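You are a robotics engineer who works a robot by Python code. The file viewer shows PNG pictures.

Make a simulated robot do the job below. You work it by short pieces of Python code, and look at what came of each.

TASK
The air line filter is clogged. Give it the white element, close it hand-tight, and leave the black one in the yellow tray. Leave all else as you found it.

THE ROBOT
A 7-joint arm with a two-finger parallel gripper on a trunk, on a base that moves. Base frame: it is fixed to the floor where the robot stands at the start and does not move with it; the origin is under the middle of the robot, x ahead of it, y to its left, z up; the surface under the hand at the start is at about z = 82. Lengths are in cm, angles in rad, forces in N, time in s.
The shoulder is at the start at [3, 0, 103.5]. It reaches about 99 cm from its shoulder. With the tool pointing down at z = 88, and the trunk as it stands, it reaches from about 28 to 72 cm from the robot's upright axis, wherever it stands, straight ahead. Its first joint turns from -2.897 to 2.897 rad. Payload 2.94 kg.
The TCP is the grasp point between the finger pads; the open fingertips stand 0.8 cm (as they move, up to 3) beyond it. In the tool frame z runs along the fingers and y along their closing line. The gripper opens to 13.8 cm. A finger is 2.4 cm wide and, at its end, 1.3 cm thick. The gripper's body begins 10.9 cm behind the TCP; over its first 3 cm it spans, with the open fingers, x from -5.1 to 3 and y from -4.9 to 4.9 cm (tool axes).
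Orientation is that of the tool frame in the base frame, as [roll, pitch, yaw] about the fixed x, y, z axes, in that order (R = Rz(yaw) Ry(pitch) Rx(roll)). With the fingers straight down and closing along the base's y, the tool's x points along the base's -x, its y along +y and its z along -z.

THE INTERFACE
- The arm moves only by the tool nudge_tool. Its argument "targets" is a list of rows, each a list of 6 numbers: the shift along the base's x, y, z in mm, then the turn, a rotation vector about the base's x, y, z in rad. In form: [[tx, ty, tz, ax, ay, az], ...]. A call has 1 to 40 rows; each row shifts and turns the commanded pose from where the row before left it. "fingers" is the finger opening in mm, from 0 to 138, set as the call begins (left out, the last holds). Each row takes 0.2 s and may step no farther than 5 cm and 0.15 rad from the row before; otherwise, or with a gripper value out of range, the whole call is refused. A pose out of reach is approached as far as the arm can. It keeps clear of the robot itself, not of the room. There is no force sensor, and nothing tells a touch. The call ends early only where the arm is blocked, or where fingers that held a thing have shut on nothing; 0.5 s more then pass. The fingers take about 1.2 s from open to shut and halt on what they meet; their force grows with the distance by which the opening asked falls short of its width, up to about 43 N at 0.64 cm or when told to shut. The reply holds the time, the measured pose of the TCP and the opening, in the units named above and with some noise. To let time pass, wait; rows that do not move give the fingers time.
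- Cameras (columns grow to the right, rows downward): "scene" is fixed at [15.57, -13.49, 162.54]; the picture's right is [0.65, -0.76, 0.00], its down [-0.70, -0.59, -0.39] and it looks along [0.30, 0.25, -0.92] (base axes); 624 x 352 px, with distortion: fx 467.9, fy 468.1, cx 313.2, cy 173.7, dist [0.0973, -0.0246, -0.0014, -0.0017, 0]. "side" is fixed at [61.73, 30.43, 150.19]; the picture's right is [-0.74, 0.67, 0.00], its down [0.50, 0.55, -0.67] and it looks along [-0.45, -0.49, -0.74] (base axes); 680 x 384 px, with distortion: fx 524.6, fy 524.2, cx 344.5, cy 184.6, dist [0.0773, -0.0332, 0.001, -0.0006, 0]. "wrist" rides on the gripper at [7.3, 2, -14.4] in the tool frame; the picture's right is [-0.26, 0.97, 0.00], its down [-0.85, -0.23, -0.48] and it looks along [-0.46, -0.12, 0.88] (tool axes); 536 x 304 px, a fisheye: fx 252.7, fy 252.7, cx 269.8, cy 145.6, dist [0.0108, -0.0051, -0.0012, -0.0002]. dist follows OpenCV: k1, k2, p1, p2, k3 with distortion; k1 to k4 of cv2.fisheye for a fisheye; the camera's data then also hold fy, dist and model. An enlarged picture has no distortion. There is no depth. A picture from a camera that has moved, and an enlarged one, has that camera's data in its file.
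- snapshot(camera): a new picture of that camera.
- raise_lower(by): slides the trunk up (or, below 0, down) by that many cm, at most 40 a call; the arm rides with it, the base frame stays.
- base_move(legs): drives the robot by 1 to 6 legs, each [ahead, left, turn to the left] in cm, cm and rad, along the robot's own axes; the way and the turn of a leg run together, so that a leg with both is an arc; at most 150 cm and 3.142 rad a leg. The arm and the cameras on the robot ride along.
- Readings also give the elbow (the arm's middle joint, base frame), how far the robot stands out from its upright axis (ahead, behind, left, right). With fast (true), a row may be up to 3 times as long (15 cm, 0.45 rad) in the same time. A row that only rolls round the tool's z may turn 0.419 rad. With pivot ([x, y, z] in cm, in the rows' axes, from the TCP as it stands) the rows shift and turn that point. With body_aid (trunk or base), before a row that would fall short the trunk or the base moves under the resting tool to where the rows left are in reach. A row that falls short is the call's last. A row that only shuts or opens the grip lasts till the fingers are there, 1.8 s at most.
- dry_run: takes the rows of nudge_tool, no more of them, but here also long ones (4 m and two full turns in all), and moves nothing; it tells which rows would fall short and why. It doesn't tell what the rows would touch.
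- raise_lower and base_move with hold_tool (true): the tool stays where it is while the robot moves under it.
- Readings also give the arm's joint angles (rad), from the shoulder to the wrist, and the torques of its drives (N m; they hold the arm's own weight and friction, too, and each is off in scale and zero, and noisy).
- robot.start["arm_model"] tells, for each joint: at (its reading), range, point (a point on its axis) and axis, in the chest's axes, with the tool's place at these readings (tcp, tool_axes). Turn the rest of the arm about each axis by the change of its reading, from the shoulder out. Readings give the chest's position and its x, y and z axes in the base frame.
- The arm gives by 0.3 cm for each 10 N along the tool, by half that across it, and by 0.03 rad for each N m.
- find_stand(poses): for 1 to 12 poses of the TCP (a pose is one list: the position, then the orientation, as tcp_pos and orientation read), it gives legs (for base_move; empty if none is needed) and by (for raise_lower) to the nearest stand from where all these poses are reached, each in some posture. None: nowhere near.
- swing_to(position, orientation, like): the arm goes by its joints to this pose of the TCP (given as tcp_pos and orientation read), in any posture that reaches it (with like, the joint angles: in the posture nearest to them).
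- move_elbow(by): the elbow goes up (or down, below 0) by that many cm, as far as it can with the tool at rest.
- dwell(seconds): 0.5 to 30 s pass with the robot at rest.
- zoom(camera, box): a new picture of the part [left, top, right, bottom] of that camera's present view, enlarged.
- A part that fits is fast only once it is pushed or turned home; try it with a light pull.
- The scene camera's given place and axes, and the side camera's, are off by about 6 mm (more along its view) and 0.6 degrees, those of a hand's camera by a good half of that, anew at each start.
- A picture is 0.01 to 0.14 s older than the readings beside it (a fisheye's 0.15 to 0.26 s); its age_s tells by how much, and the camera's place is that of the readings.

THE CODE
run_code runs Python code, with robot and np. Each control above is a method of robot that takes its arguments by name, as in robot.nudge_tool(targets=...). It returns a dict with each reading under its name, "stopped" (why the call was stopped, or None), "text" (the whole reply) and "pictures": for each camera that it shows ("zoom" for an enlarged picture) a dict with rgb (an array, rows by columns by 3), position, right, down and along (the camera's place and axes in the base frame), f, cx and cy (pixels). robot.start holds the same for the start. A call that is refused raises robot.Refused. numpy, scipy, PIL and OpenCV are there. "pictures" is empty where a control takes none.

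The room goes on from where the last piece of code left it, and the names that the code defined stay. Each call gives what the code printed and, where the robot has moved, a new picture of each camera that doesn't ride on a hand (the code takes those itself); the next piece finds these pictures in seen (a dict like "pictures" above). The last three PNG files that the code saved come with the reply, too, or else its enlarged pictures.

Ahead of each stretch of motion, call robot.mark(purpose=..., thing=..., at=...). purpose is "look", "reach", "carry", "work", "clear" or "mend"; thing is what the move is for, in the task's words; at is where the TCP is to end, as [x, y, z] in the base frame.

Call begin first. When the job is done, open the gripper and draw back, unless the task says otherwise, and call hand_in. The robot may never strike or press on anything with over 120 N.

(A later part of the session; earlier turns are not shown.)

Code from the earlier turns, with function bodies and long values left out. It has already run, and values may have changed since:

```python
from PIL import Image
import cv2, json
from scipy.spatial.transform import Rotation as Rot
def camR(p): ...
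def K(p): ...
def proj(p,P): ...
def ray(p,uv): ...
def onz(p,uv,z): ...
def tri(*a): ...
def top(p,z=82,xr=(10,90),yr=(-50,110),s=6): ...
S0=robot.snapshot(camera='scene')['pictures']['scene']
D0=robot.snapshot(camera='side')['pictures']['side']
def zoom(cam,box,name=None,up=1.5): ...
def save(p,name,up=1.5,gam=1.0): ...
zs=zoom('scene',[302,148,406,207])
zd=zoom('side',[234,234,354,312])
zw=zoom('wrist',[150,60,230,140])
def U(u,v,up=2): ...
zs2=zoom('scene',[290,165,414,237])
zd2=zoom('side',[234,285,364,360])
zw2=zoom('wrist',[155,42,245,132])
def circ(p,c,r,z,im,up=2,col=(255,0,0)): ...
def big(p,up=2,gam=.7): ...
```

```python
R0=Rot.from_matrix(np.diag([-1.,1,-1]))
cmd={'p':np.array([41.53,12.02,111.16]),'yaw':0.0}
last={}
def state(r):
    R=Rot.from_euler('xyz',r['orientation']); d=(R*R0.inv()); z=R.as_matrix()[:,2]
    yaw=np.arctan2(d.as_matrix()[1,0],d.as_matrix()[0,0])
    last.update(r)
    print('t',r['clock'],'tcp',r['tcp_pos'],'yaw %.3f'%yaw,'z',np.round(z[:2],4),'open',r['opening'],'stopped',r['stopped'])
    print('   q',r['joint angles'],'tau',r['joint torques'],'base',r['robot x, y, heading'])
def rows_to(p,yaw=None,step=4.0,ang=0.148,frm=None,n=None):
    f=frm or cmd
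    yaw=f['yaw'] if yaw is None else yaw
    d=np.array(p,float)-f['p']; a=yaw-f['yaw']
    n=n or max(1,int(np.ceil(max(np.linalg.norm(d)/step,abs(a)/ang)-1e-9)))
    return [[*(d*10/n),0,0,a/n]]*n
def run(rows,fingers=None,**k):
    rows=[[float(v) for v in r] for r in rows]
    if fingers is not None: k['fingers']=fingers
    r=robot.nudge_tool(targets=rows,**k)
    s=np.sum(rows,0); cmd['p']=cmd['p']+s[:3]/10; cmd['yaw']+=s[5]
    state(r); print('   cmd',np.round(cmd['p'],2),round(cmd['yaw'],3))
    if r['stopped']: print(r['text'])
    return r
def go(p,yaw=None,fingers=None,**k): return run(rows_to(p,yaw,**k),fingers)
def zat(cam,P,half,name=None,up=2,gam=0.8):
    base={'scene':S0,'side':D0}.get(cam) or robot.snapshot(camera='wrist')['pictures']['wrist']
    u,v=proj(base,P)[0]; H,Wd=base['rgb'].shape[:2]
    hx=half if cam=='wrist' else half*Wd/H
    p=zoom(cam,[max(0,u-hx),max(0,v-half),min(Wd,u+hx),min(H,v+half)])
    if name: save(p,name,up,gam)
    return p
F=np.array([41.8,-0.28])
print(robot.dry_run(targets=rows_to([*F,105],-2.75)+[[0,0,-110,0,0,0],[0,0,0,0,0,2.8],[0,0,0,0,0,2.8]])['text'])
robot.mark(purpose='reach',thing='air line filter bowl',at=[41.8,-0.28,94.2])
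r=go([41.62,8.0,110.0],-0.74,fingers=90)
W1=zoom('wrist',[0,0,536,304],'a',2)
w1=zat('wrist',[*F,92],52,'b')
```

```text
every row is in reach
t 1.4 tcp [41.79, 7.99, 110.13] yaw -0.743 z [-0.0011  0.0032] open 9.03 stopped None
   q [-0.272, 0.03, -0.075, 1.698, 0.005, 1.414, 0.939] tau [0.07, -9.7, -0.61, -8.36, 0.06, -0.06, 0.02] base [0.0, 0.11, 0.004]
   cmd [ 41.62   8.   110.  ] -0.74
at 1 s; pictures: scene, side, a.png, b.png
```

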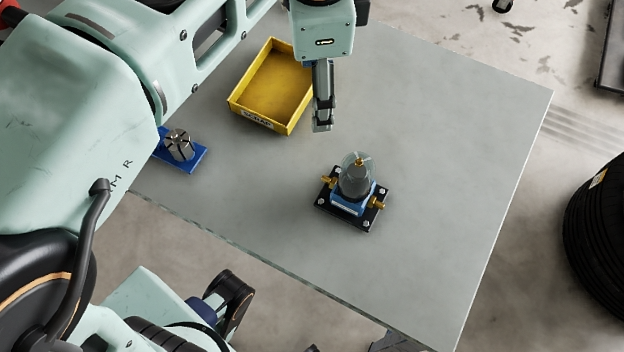

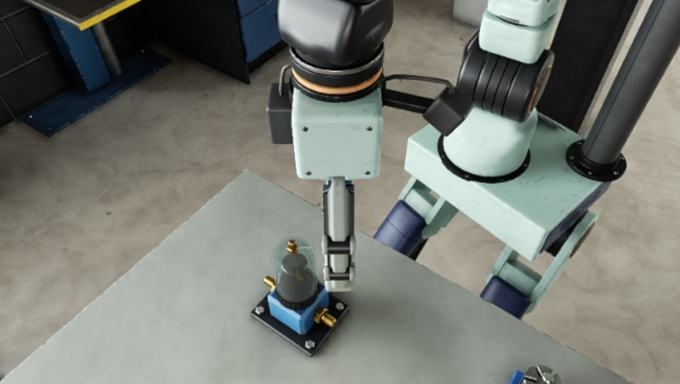

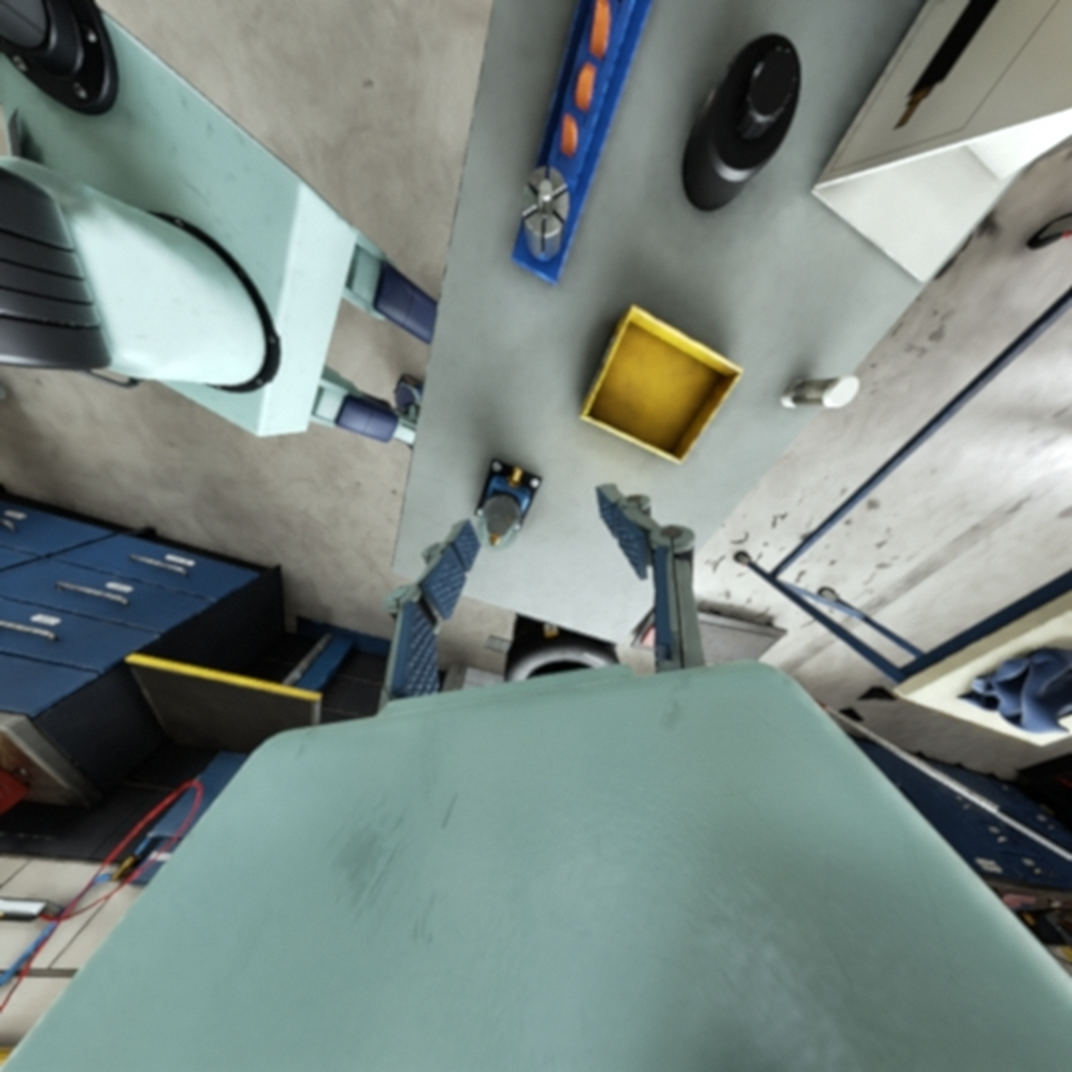

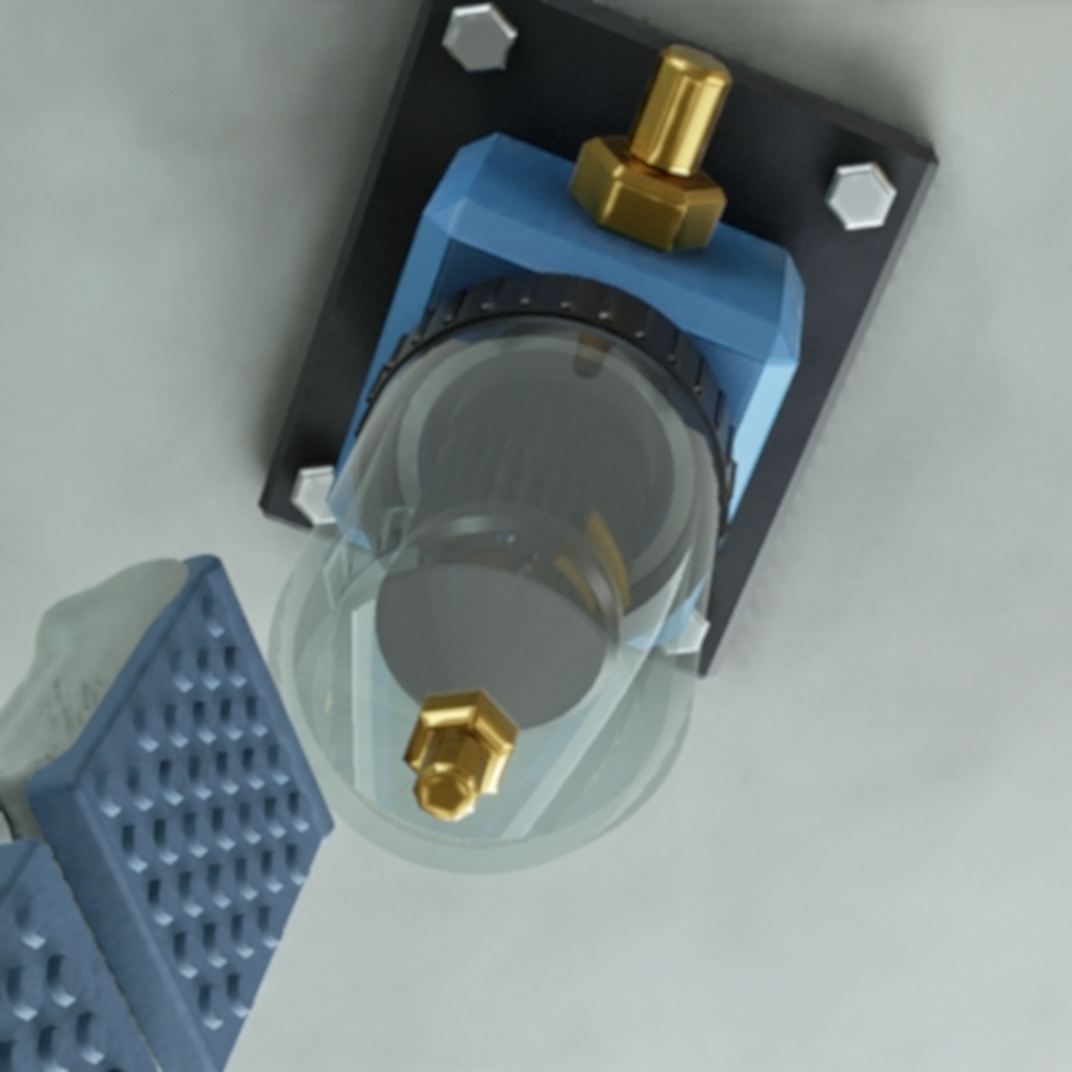

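```python
E=onz(W1,U(792,399),83.3); print(E)
we1=zat('wrist',E+[0,0,3],26,'a')
wt1=zat('wrist',[50,25,85],75,'b')
st=zat('scene',[50,25,85],56,'c')
print(tri((zw,U(311,829)),(w1,U(444,797))))
print(tri((zw,U(311,829)),(w1,U(444,797)),(zs,U(693,133)),(zd,U(657,78))))
```

```text
[68.8561642  34.53417399 83.3       ]
(array([ 40.93844348,   0.95725897, 101.84834526]), [0.03, 0.03])
(array([41.64570451, -0.27414439, 99.90958837]), [0.16, 0.44, 0.32, 0.37])
at 1 s; pictures: a.png, b.png, c.png
```

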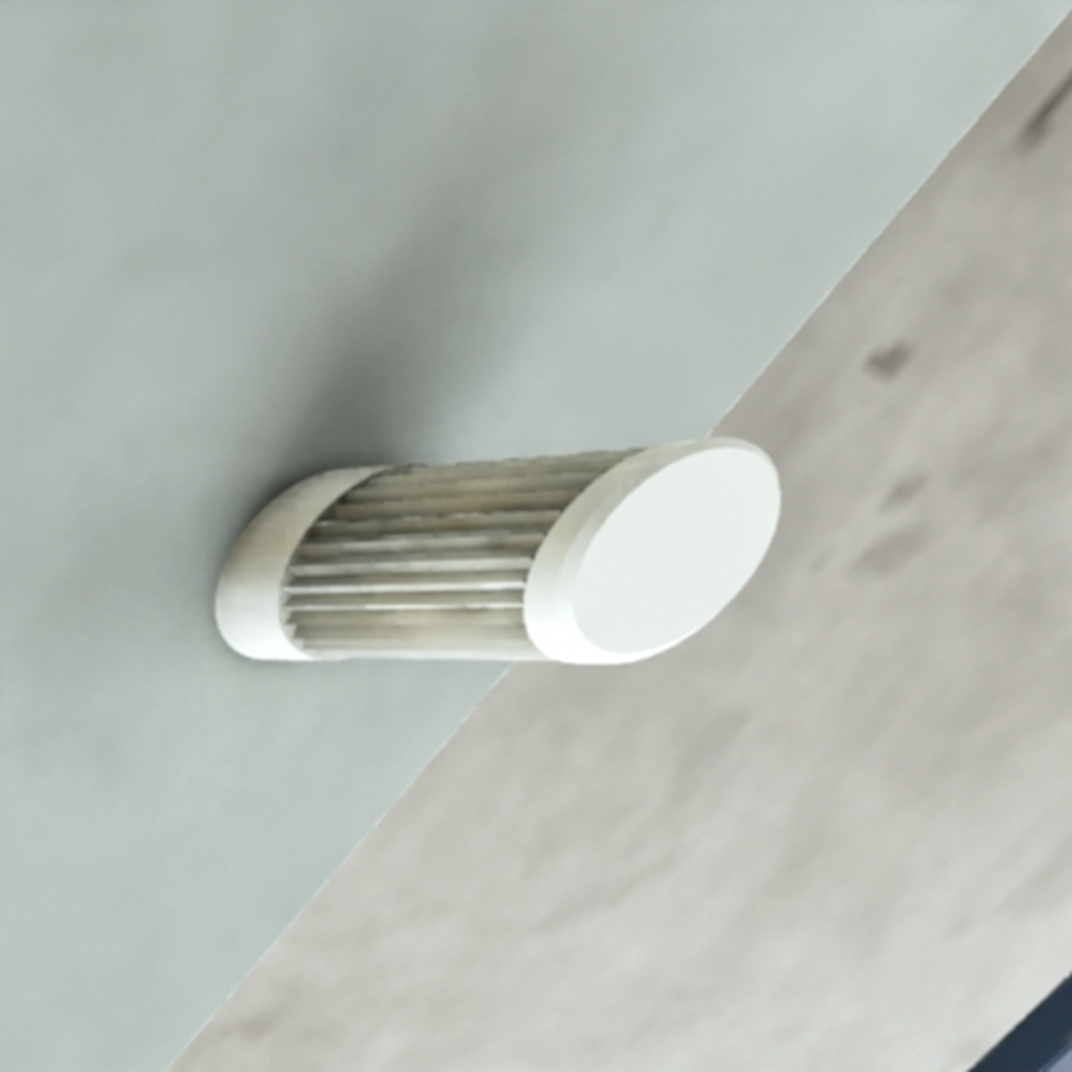

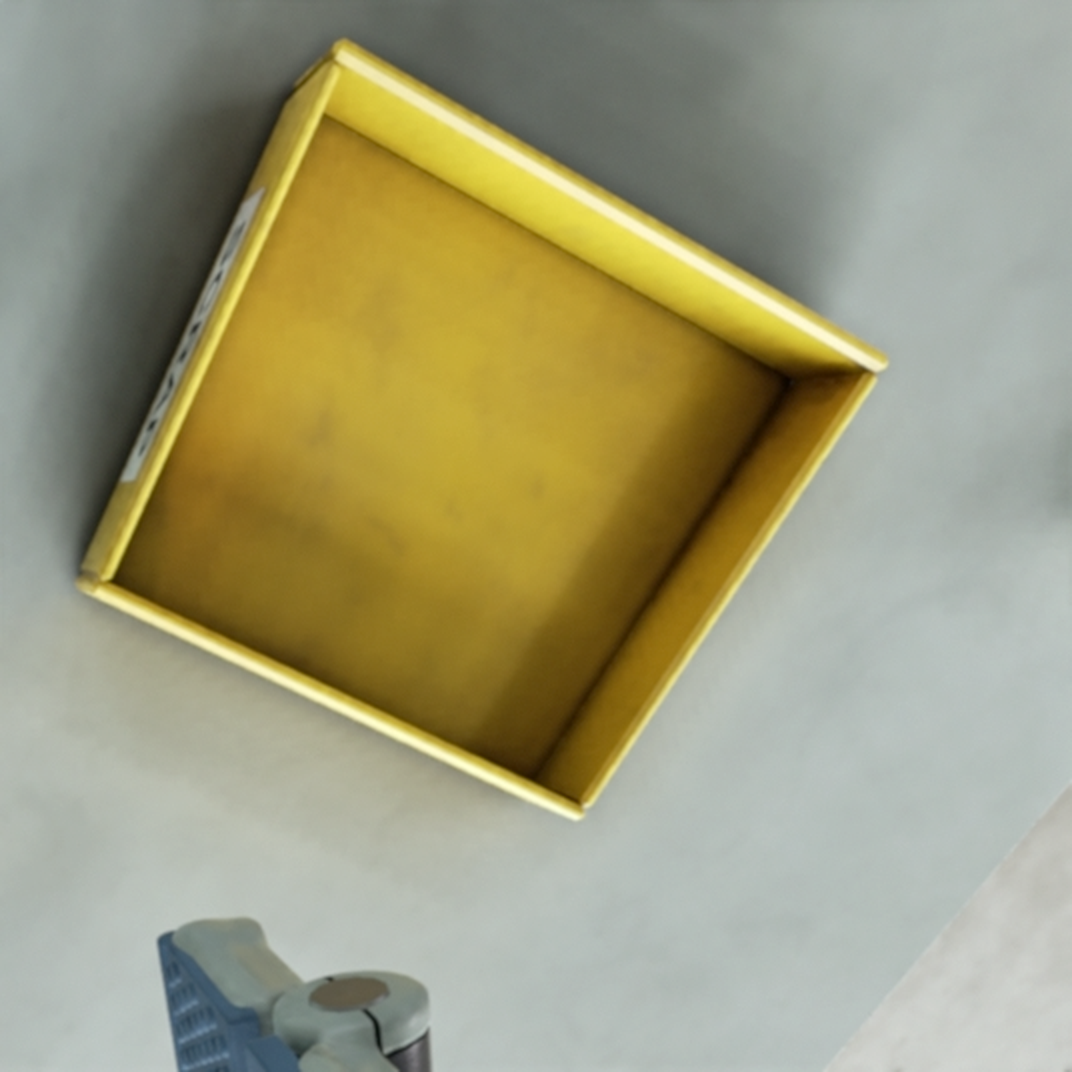

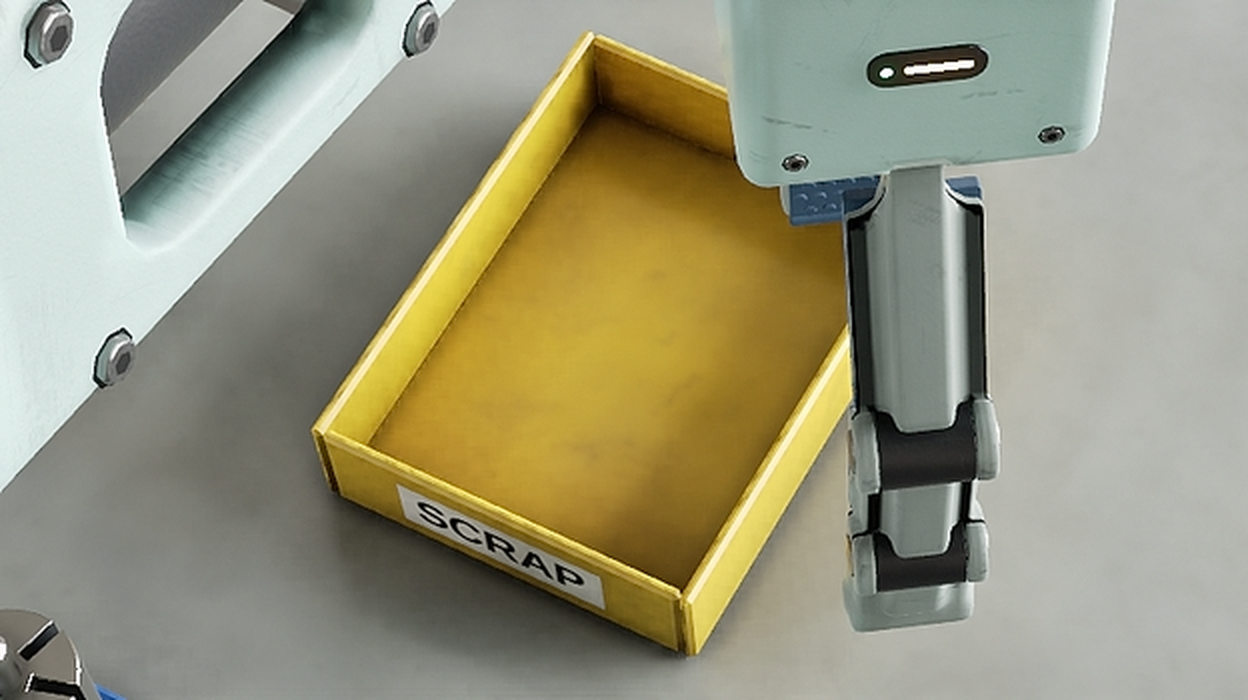

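```python
r=go([41.7,-0.28,104.5],-2.75)
w2=zat('wrist',[*F,90],60,'a')
s2=zat('scene',[*F,98],50,'b')
d2=zat('side',[*F,98],60,'c')
```

```text
t 4.6 tcp [41.81, -0.34, 104.39] yaw -2.758 z [0.0018 0.0035] open 9.03 stopped None
   q [-0.173, 0.03, -0.187, 1.862, 0.01, 1.25, 2.74] tau [-0.29, -8.88, -0.26, -7.91, 0.08, -0.15, 0.02] base [0.0, 0.11, 0.004]
   cmd [ 41.7   -0.28 104.5 ] -2.75
at 5 s; pictures: scene, side, a.png, b.png, c.png
```

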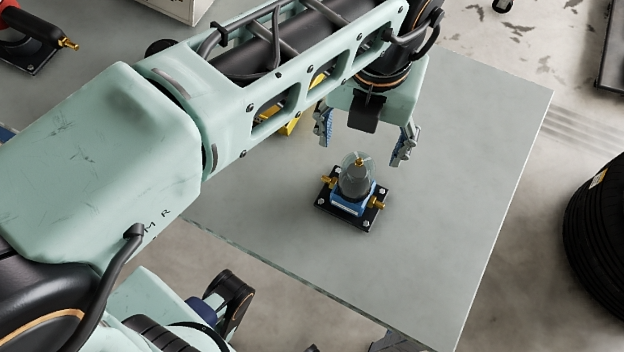

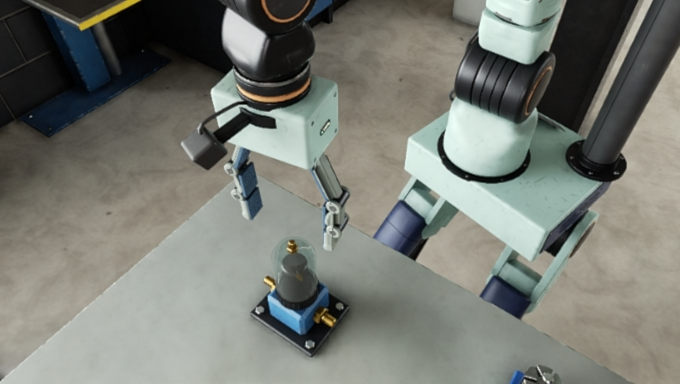

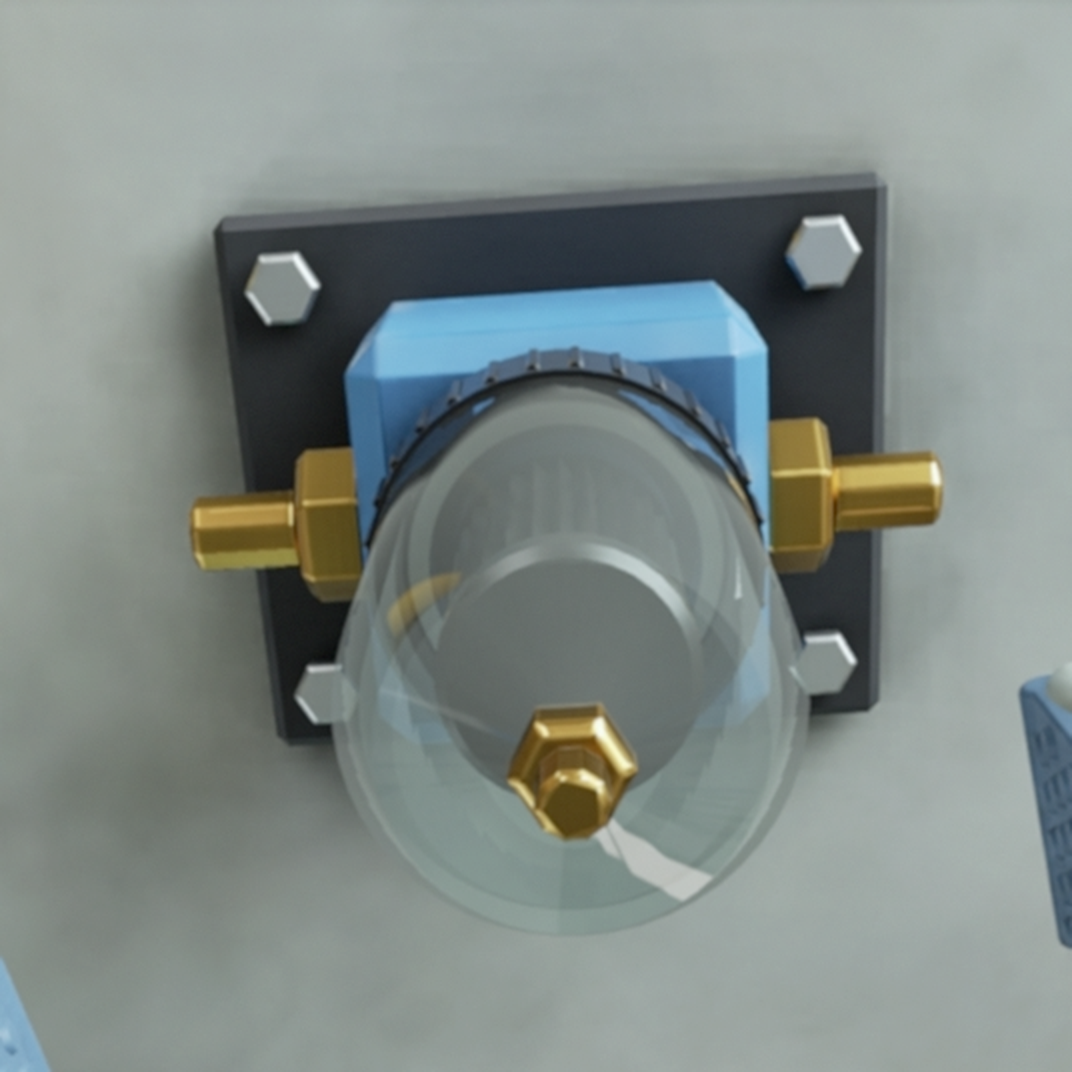

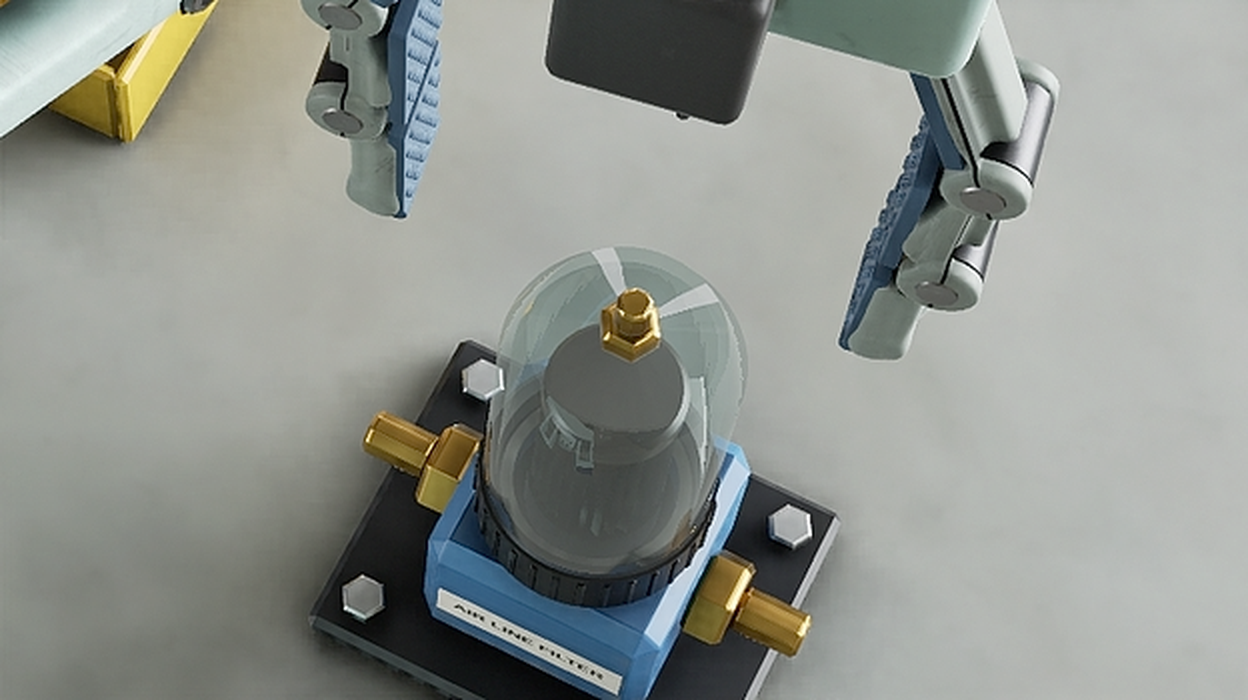

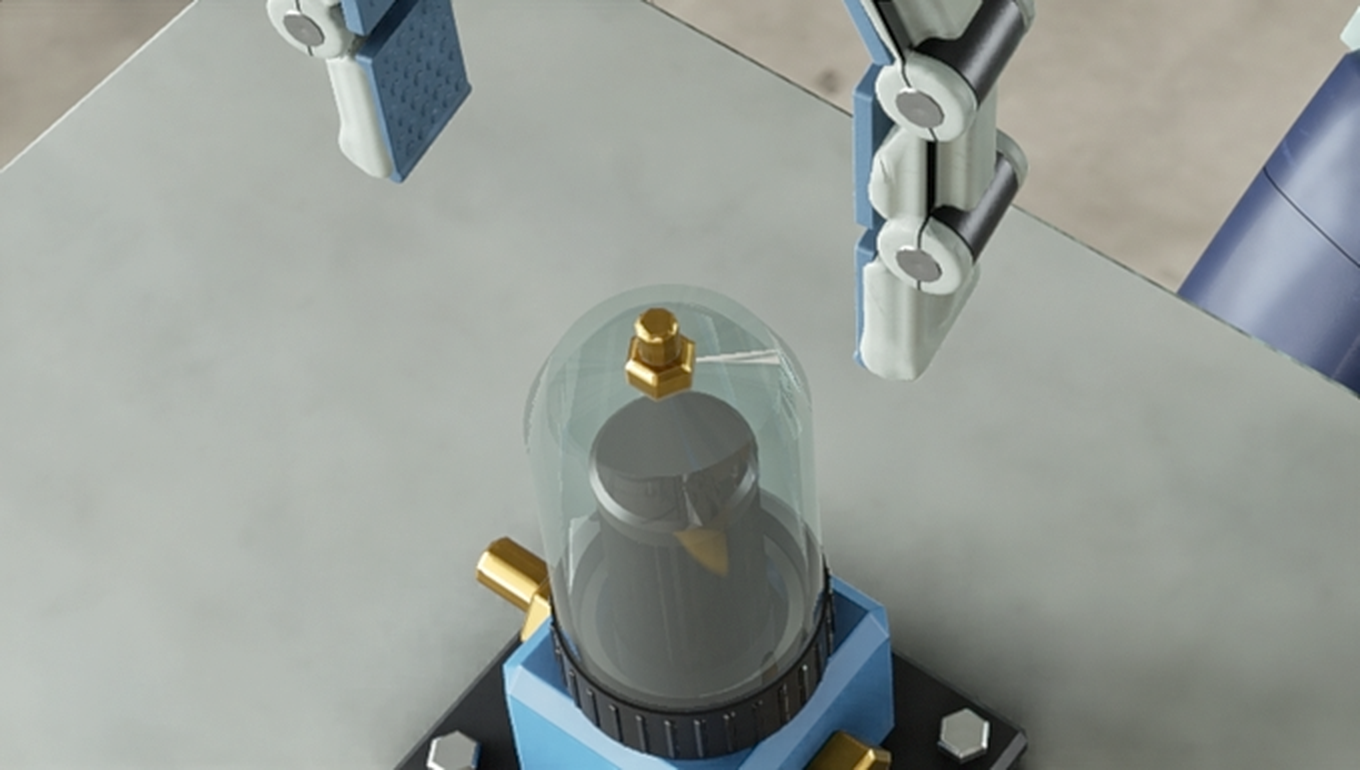

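```python
from scipy.optimize import least_squares
for i in range(3):
    r=robot.snapshot(camera='wrist'); print(r.get('tcp_pos'),r.get('orientation'),r['pictures']['wrist']['position'],r['pictures']['wrist']['along'])
OBS=[]
def add(cam,view,p,up=2,**pts):
    for k,uv in pts.items(): OBS.append((cam,view,p,k,np.array(U(*uv,up))))
add('scene',None,zs,dr=(693,133),NL=(232,630),FR=(956,512),FL=(434,264))
add('scene',None,zs2,NL=(323,350),NR=(760,567),FL=(489,50),FR=(917,254))
add('scene',None,st,tFL=(590,35),tNL=(316,430),tNR=(690,597))
add('side',None,zd,dr=(657,78),NL=(1128,708))
add('side',None,zd2,NL=(1098,218),FL=(792,606),FR=(275,252))
add('wrist',0,zw,dr=(311,829),NL=(828,58),NR=(328,355))
add('wrist',0,zw2,NL=(701,261),NR=(253,526),FL=(932,641),dr=(239,948))
add('wrist',1,w1,NL=(480,37),FL=(861,196),dr=(444,797))
add('wrist',1,wt1,tNL=(342,42),tFL=(885,362),tNR=(83,586))
add('wrist',2,w2,FL=(283,289),FR=(825,250),NL=(326,693),NR=(826,662),dr=(574,807))
CAL={c:np.zeros(6) for c in('scene','side','wrist')}
def corr(p,d,e=None):
    q=dict(p); R=camR(p); pos=p['position']+d[:3]@R
    R=Rot.from_rotvec(d[3:]).as_matrix()@R
    if e is not None: pos=pos+e[:3]; R=Rot.from_rotvec(e[3:]).as_matrix()@R
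    q['position']=pos; q['right'],q['down'],q['along']=R; return q
def C(cam,p): return corr(p,CAL[cam])
PT={}
def bundle():
    names=sorted({o[3] for o in OBS}); views=sorted({o[1] for o in OBS if o[1] is not None}); cams=['scene','side','wrist']
    P0=[tri(*[(o[2],o[4]) for o in OBS if o[3]==n])[0] for n in names]
    x0=np.r_[np.zeros(18+6*len(views)),np.ravel(P0)]; k=18+6*len(views)
    def f(x):
        P=dict(zip(names,x[k:].reshape(-1,3))); res=[]
        for cam,v,p,n,uv in OBS:
            i=cams.index(cam); e=None if v is None else x[18+6*views.index(v):][:6]
            res+=list((proj(corr(p,x[6*i:6*i+6],e),P[n])[0]-uv)/(2.0 if n[0]=='t' else 0.8))
        for i,s in enumerate((1,1,.55)): res+=list(x[6*i:6*i+6]/(s*np.array([.35,.35,.6,.007,.007,.007])))
        for j in range(len(views)): res+=list(x[18+6*j:][:6]/np.array([.04,.04,.04,.002,.002,.002]))
        B=np.array([P[n] for n in('NL','NR','FL','FR')])
        res+=list((B[:,2]-B[:,2].mean())/.01); res+=list((B.mean(0)-P['dr'])[:2]/.02)
        return np.array(res)
    s=least_squares(f,x0); sd=np.sqrt(np.diag(np.linalg.inv(s.jac.T@s.jac)))
    for i,c in enumerate(cams): CAL[c]=s.x[6*i:6*i+6]; print(c,np.round(CAL[c],4))
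    for j,v in enumerate(views): print(' view',v,np.round(s.x[18+6*j:][:6],4))
    for j,n in enumerate(names): PT[n]=s.x[k+3*j:][:3]; print(n,np.round(PT[n],2),np.round(sd[k+3*j:][:3],2))
    print('cost',s.cost,len(s.fun)-len(x0))
bundle()
wf=zoom('wrist',[150,60,390,300],'a',2)
```

```text
None None [ 49.14   0.46 118.77] [-0.4711 -0.0519 -0.8805]
None None [ 49.14   0.46 118.77] [-0.4711 -0.0519 -0.8805]
None None [ 49.14   0.46 118.77] [-0.4711 -0.0519 -0.8805]
scene [-0.2691  0.9879 -0.2714 -0.0027 -0.007  -0.0113]
side [-0.529   0.2126 -0.2978  0.0012 -0.0111 -0.011 ]
wrist [ 0.0222  0.1625 -0.1071 -0.0019 -0.0026  0.0114]
 view 0 [-0.0536 -0.0312  0.0055 -0.0009  0.0041 -0.0105]
 view 1 [ 0.0789  0.0128 -0.0016  0.0009 -0.0025  0.0099]
 view 2 [-0.0208  0.0261  0.0009 -0.0005 -0.0023  0.0037]
FL [44.18  4.27 83.31] [0.06 0.05 0.41]
FR [45.99 -4.42 83.32] [0.07 0.08 0.41]
NL [37.47  2.88 83.32] [0.06 0.05 0.41]
NR [39.35 -5.82 83.32] [0.06 0.09 0.41]
dr [41.73 -0.77 99.07] [0.05 0.06 0.3 ]
tFL [57.67 31.92 86.25] [0.74 0.71 1.43]
tNL [41.82 29.47 84.43] [0.17 0.34 0.76]
tNR [43.82 16.21 86.4 ] [0.15 0.14 0.58]
cost 92.53204540906582 50
at 5 s; pictures: a.png
```

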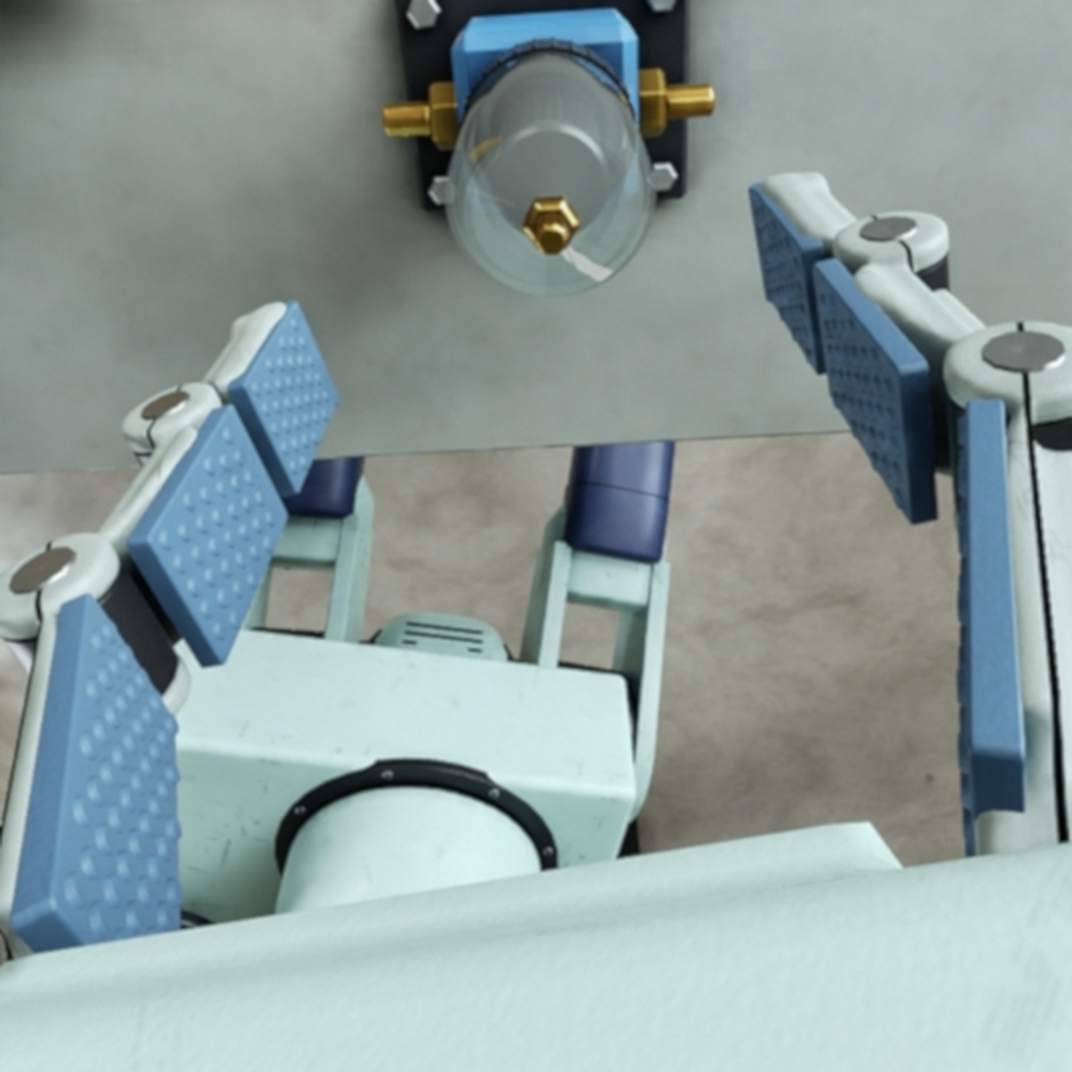

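```python
w2b=zat('wrist',[*F,90],60,'a')
for p in (w2,w2b,W1,w1,wt1,we1): print({k:v for k,v in p.items() if k!='rgb'})
def flow(a,b,pts,up=2):
    g=lambda p:cv2.cvtColor(p['rgb'],cv2.COLOR_RGB2GRAY)
    p0=np.float32([U(*q,up) for q in pts]).reshape(-1,1,2)
    p1,st_,_=cv2.calcOpticalFlowPyrLK(g(a),g(b),p0,None,winSize=(41,41),maxLevel=3)
    return (p1.reshape(-1,2)+.5)*up-.5
print(flow(w2,w2b,[(283,289),(825,250),(326,693),(826,662),(574,807)]))
```

```text
{'position': array([ 49.14,   0.46, 118.77]), 'right': array([ 0.1185, -0.9929, -0.0049]), 'down': array([-0.8741, -0.1067,  0.4739]), 'along': array([-0.4711, -0.0519, -0.8805]), 'f': 1020.2, 'cx': 267.1, 'cy': 542.1, 'age_s': 0.215}
{'position': array([ 49.14,   0.46, 118.77]), 'right': array([ 0.1185, -0.9929, -0.0049]), 'down': array([-0.8741, -0.1067,  0.4739]), 'along': array([-0.4711, -0.0519, -0.8805]), 'f': 1020.2, 'cx': 267.1, 'cy': 542.1, 'age_s': 0.215}
{'position': array([ 37.75,  14.36, 124.44]), 'right': array([0.845 , 0.5347, 0.0017]), 'down': array([ 0.4706, -0.7453,  0.4724]), 'along': array([ 0.2538, -0.3983, -0.8814]), 'f': 124.9, 'cx': 267.8, 'cy': 267.8, 'age_s': 0.196}
{'position': array([ 37.75,  14.36, 124.44]), 'right': array([0.845 , 0.5347, 0.0017]), 'down': array([ 0.4706, -0.7453,  0.4724]), 'along': array([ 0.2538, -0.3983, -0.8814]), 'f': 1232.1, 'cx': 434.6, 'cy': 360.9, 'age_s': 0.196}
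{'position': array([ 37.75,  14.36, 124.44]), 'right': array([0.845 , 0.5347, 0.0017]), 'down': array([ 0.4706, -0.7453,  0.4724]), 'along': array([ 0.2538, -0.3983, -0.8814]), 'f': 615.7, 'cx': -67.8, 'cy': 588.7, 'age_s': 0.196}
{'position': array([ 37.75,  14.36, 124.44]), 'right': array([0.845 , 0.5347, 0.0017]), 'down': array([ 0.4706, -0.7453,  0.4724]), 'along': array([ 0.2538, -0.3983, -0.8814]), 'f': 913.6, 'cx': -790.0, 'cy': 802.9, 'age_s': 0.196}
[[283.0089  289.02234]
 [824.9929  250.00317]
 [325.7976  692.94684]
 [826.1318  662.00494]
 [573.8954  806.8524 ]]
at 5 s; pictures: a.png
```

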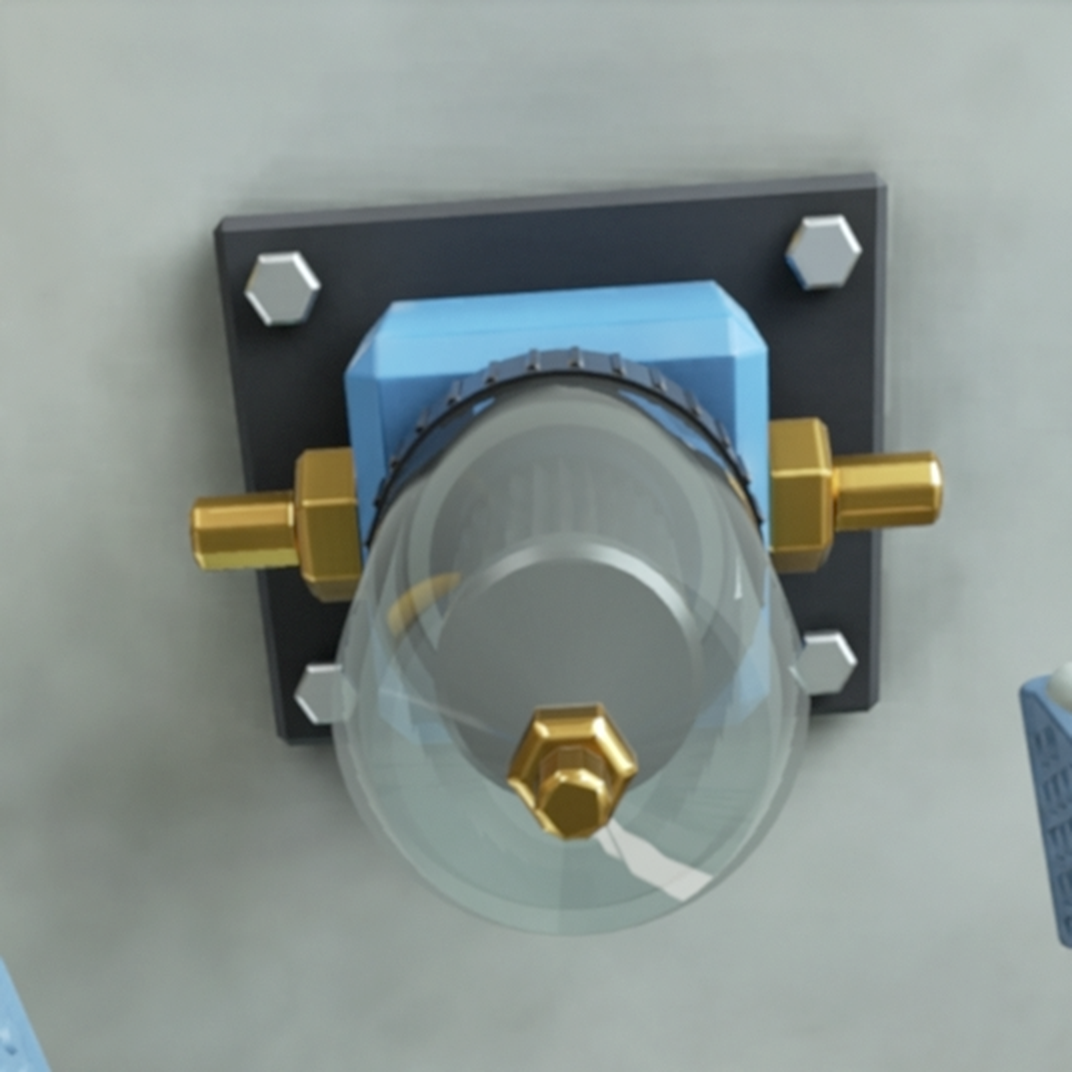

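```python
r=robot.dwell(seconds=0.5); state(r)
w2b=zat('wrist',[*F,90],60)
pts=flow(w2,w2b,[(283,289),(825,250),(326,693),(826,662),(574,807)]); print(pts, w2b['cx'],w2b['cy'],w2b['position'],w2b['along'])
OBS[:]=[o for o in OBS if o[1] not in (1,2) and o[3][0]!='t']
add('wrist',2,w2b,**dict(zip(('FL','FR','NL','NR','dr'),pts)))
bundle()
wf=zoom('wrist',[170,50,370,250],'a',2)
s2=zat('scene',[*F,103],40,'b')
d2=zat('side',[*F,104],50,'c')
r2=r
```

```text
t 5.1 tcp [41.81, -0.3, 104.37] yaw -2.753 z [0.0009 0.0032] open 9.03 stopped None
   q [-0.173, 0.03, -0.185, 1.862, 0.009, 1.25, 2.738] tau [0.09, -9.67, -0.76, -8.16, 0.08, -0.04, -0.02] base [0.0, 0.11, 0.004]
[[255.401   288.77856]
 [798.4095  228.41861]
 [312.9     692.1508 ]
 [814.5328  643.4512 ]
 [548.7925  798.689  ]] 262.1 538.4 [ 49.18   0.7  118.68] [-0.4713 -0.0562 -0.8801]
scene [ 0.0661  0.6137  0.1588 -0.0008 -0.001   0.0037]
side [-0.0246  0.115   0.0809  0.0039 -0.0029 -0.0004]
wrist [ 0.1098  0.2499  0.0074 -0.0043  0.0014  0.0012]
 view 0 [ 0.0075  0.0041 -0.0011 -0.0007 -0.0006  0.0006]
 view 2 [-0.0035  0.0007  0.0061 -0.0005  0.001  -0.0003]
FL [44.17  4.55 83.62] [0.06 0.06 0.42]
FR [46.1  -4.03 83.63] [0.07 0.09 0.42]
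NL [37.55  3.08 83.63] [0.06 0.06 0.42]
NR [39.49 -5.53 83.63] [0.07 0.1  0.42]
dr [41.83 -0.47 99.31] [0.05 0.07 0.31]
cost 9.466780729558536 41
at 5 s; pictures: scene, side, a.png, b.png, c.png
```

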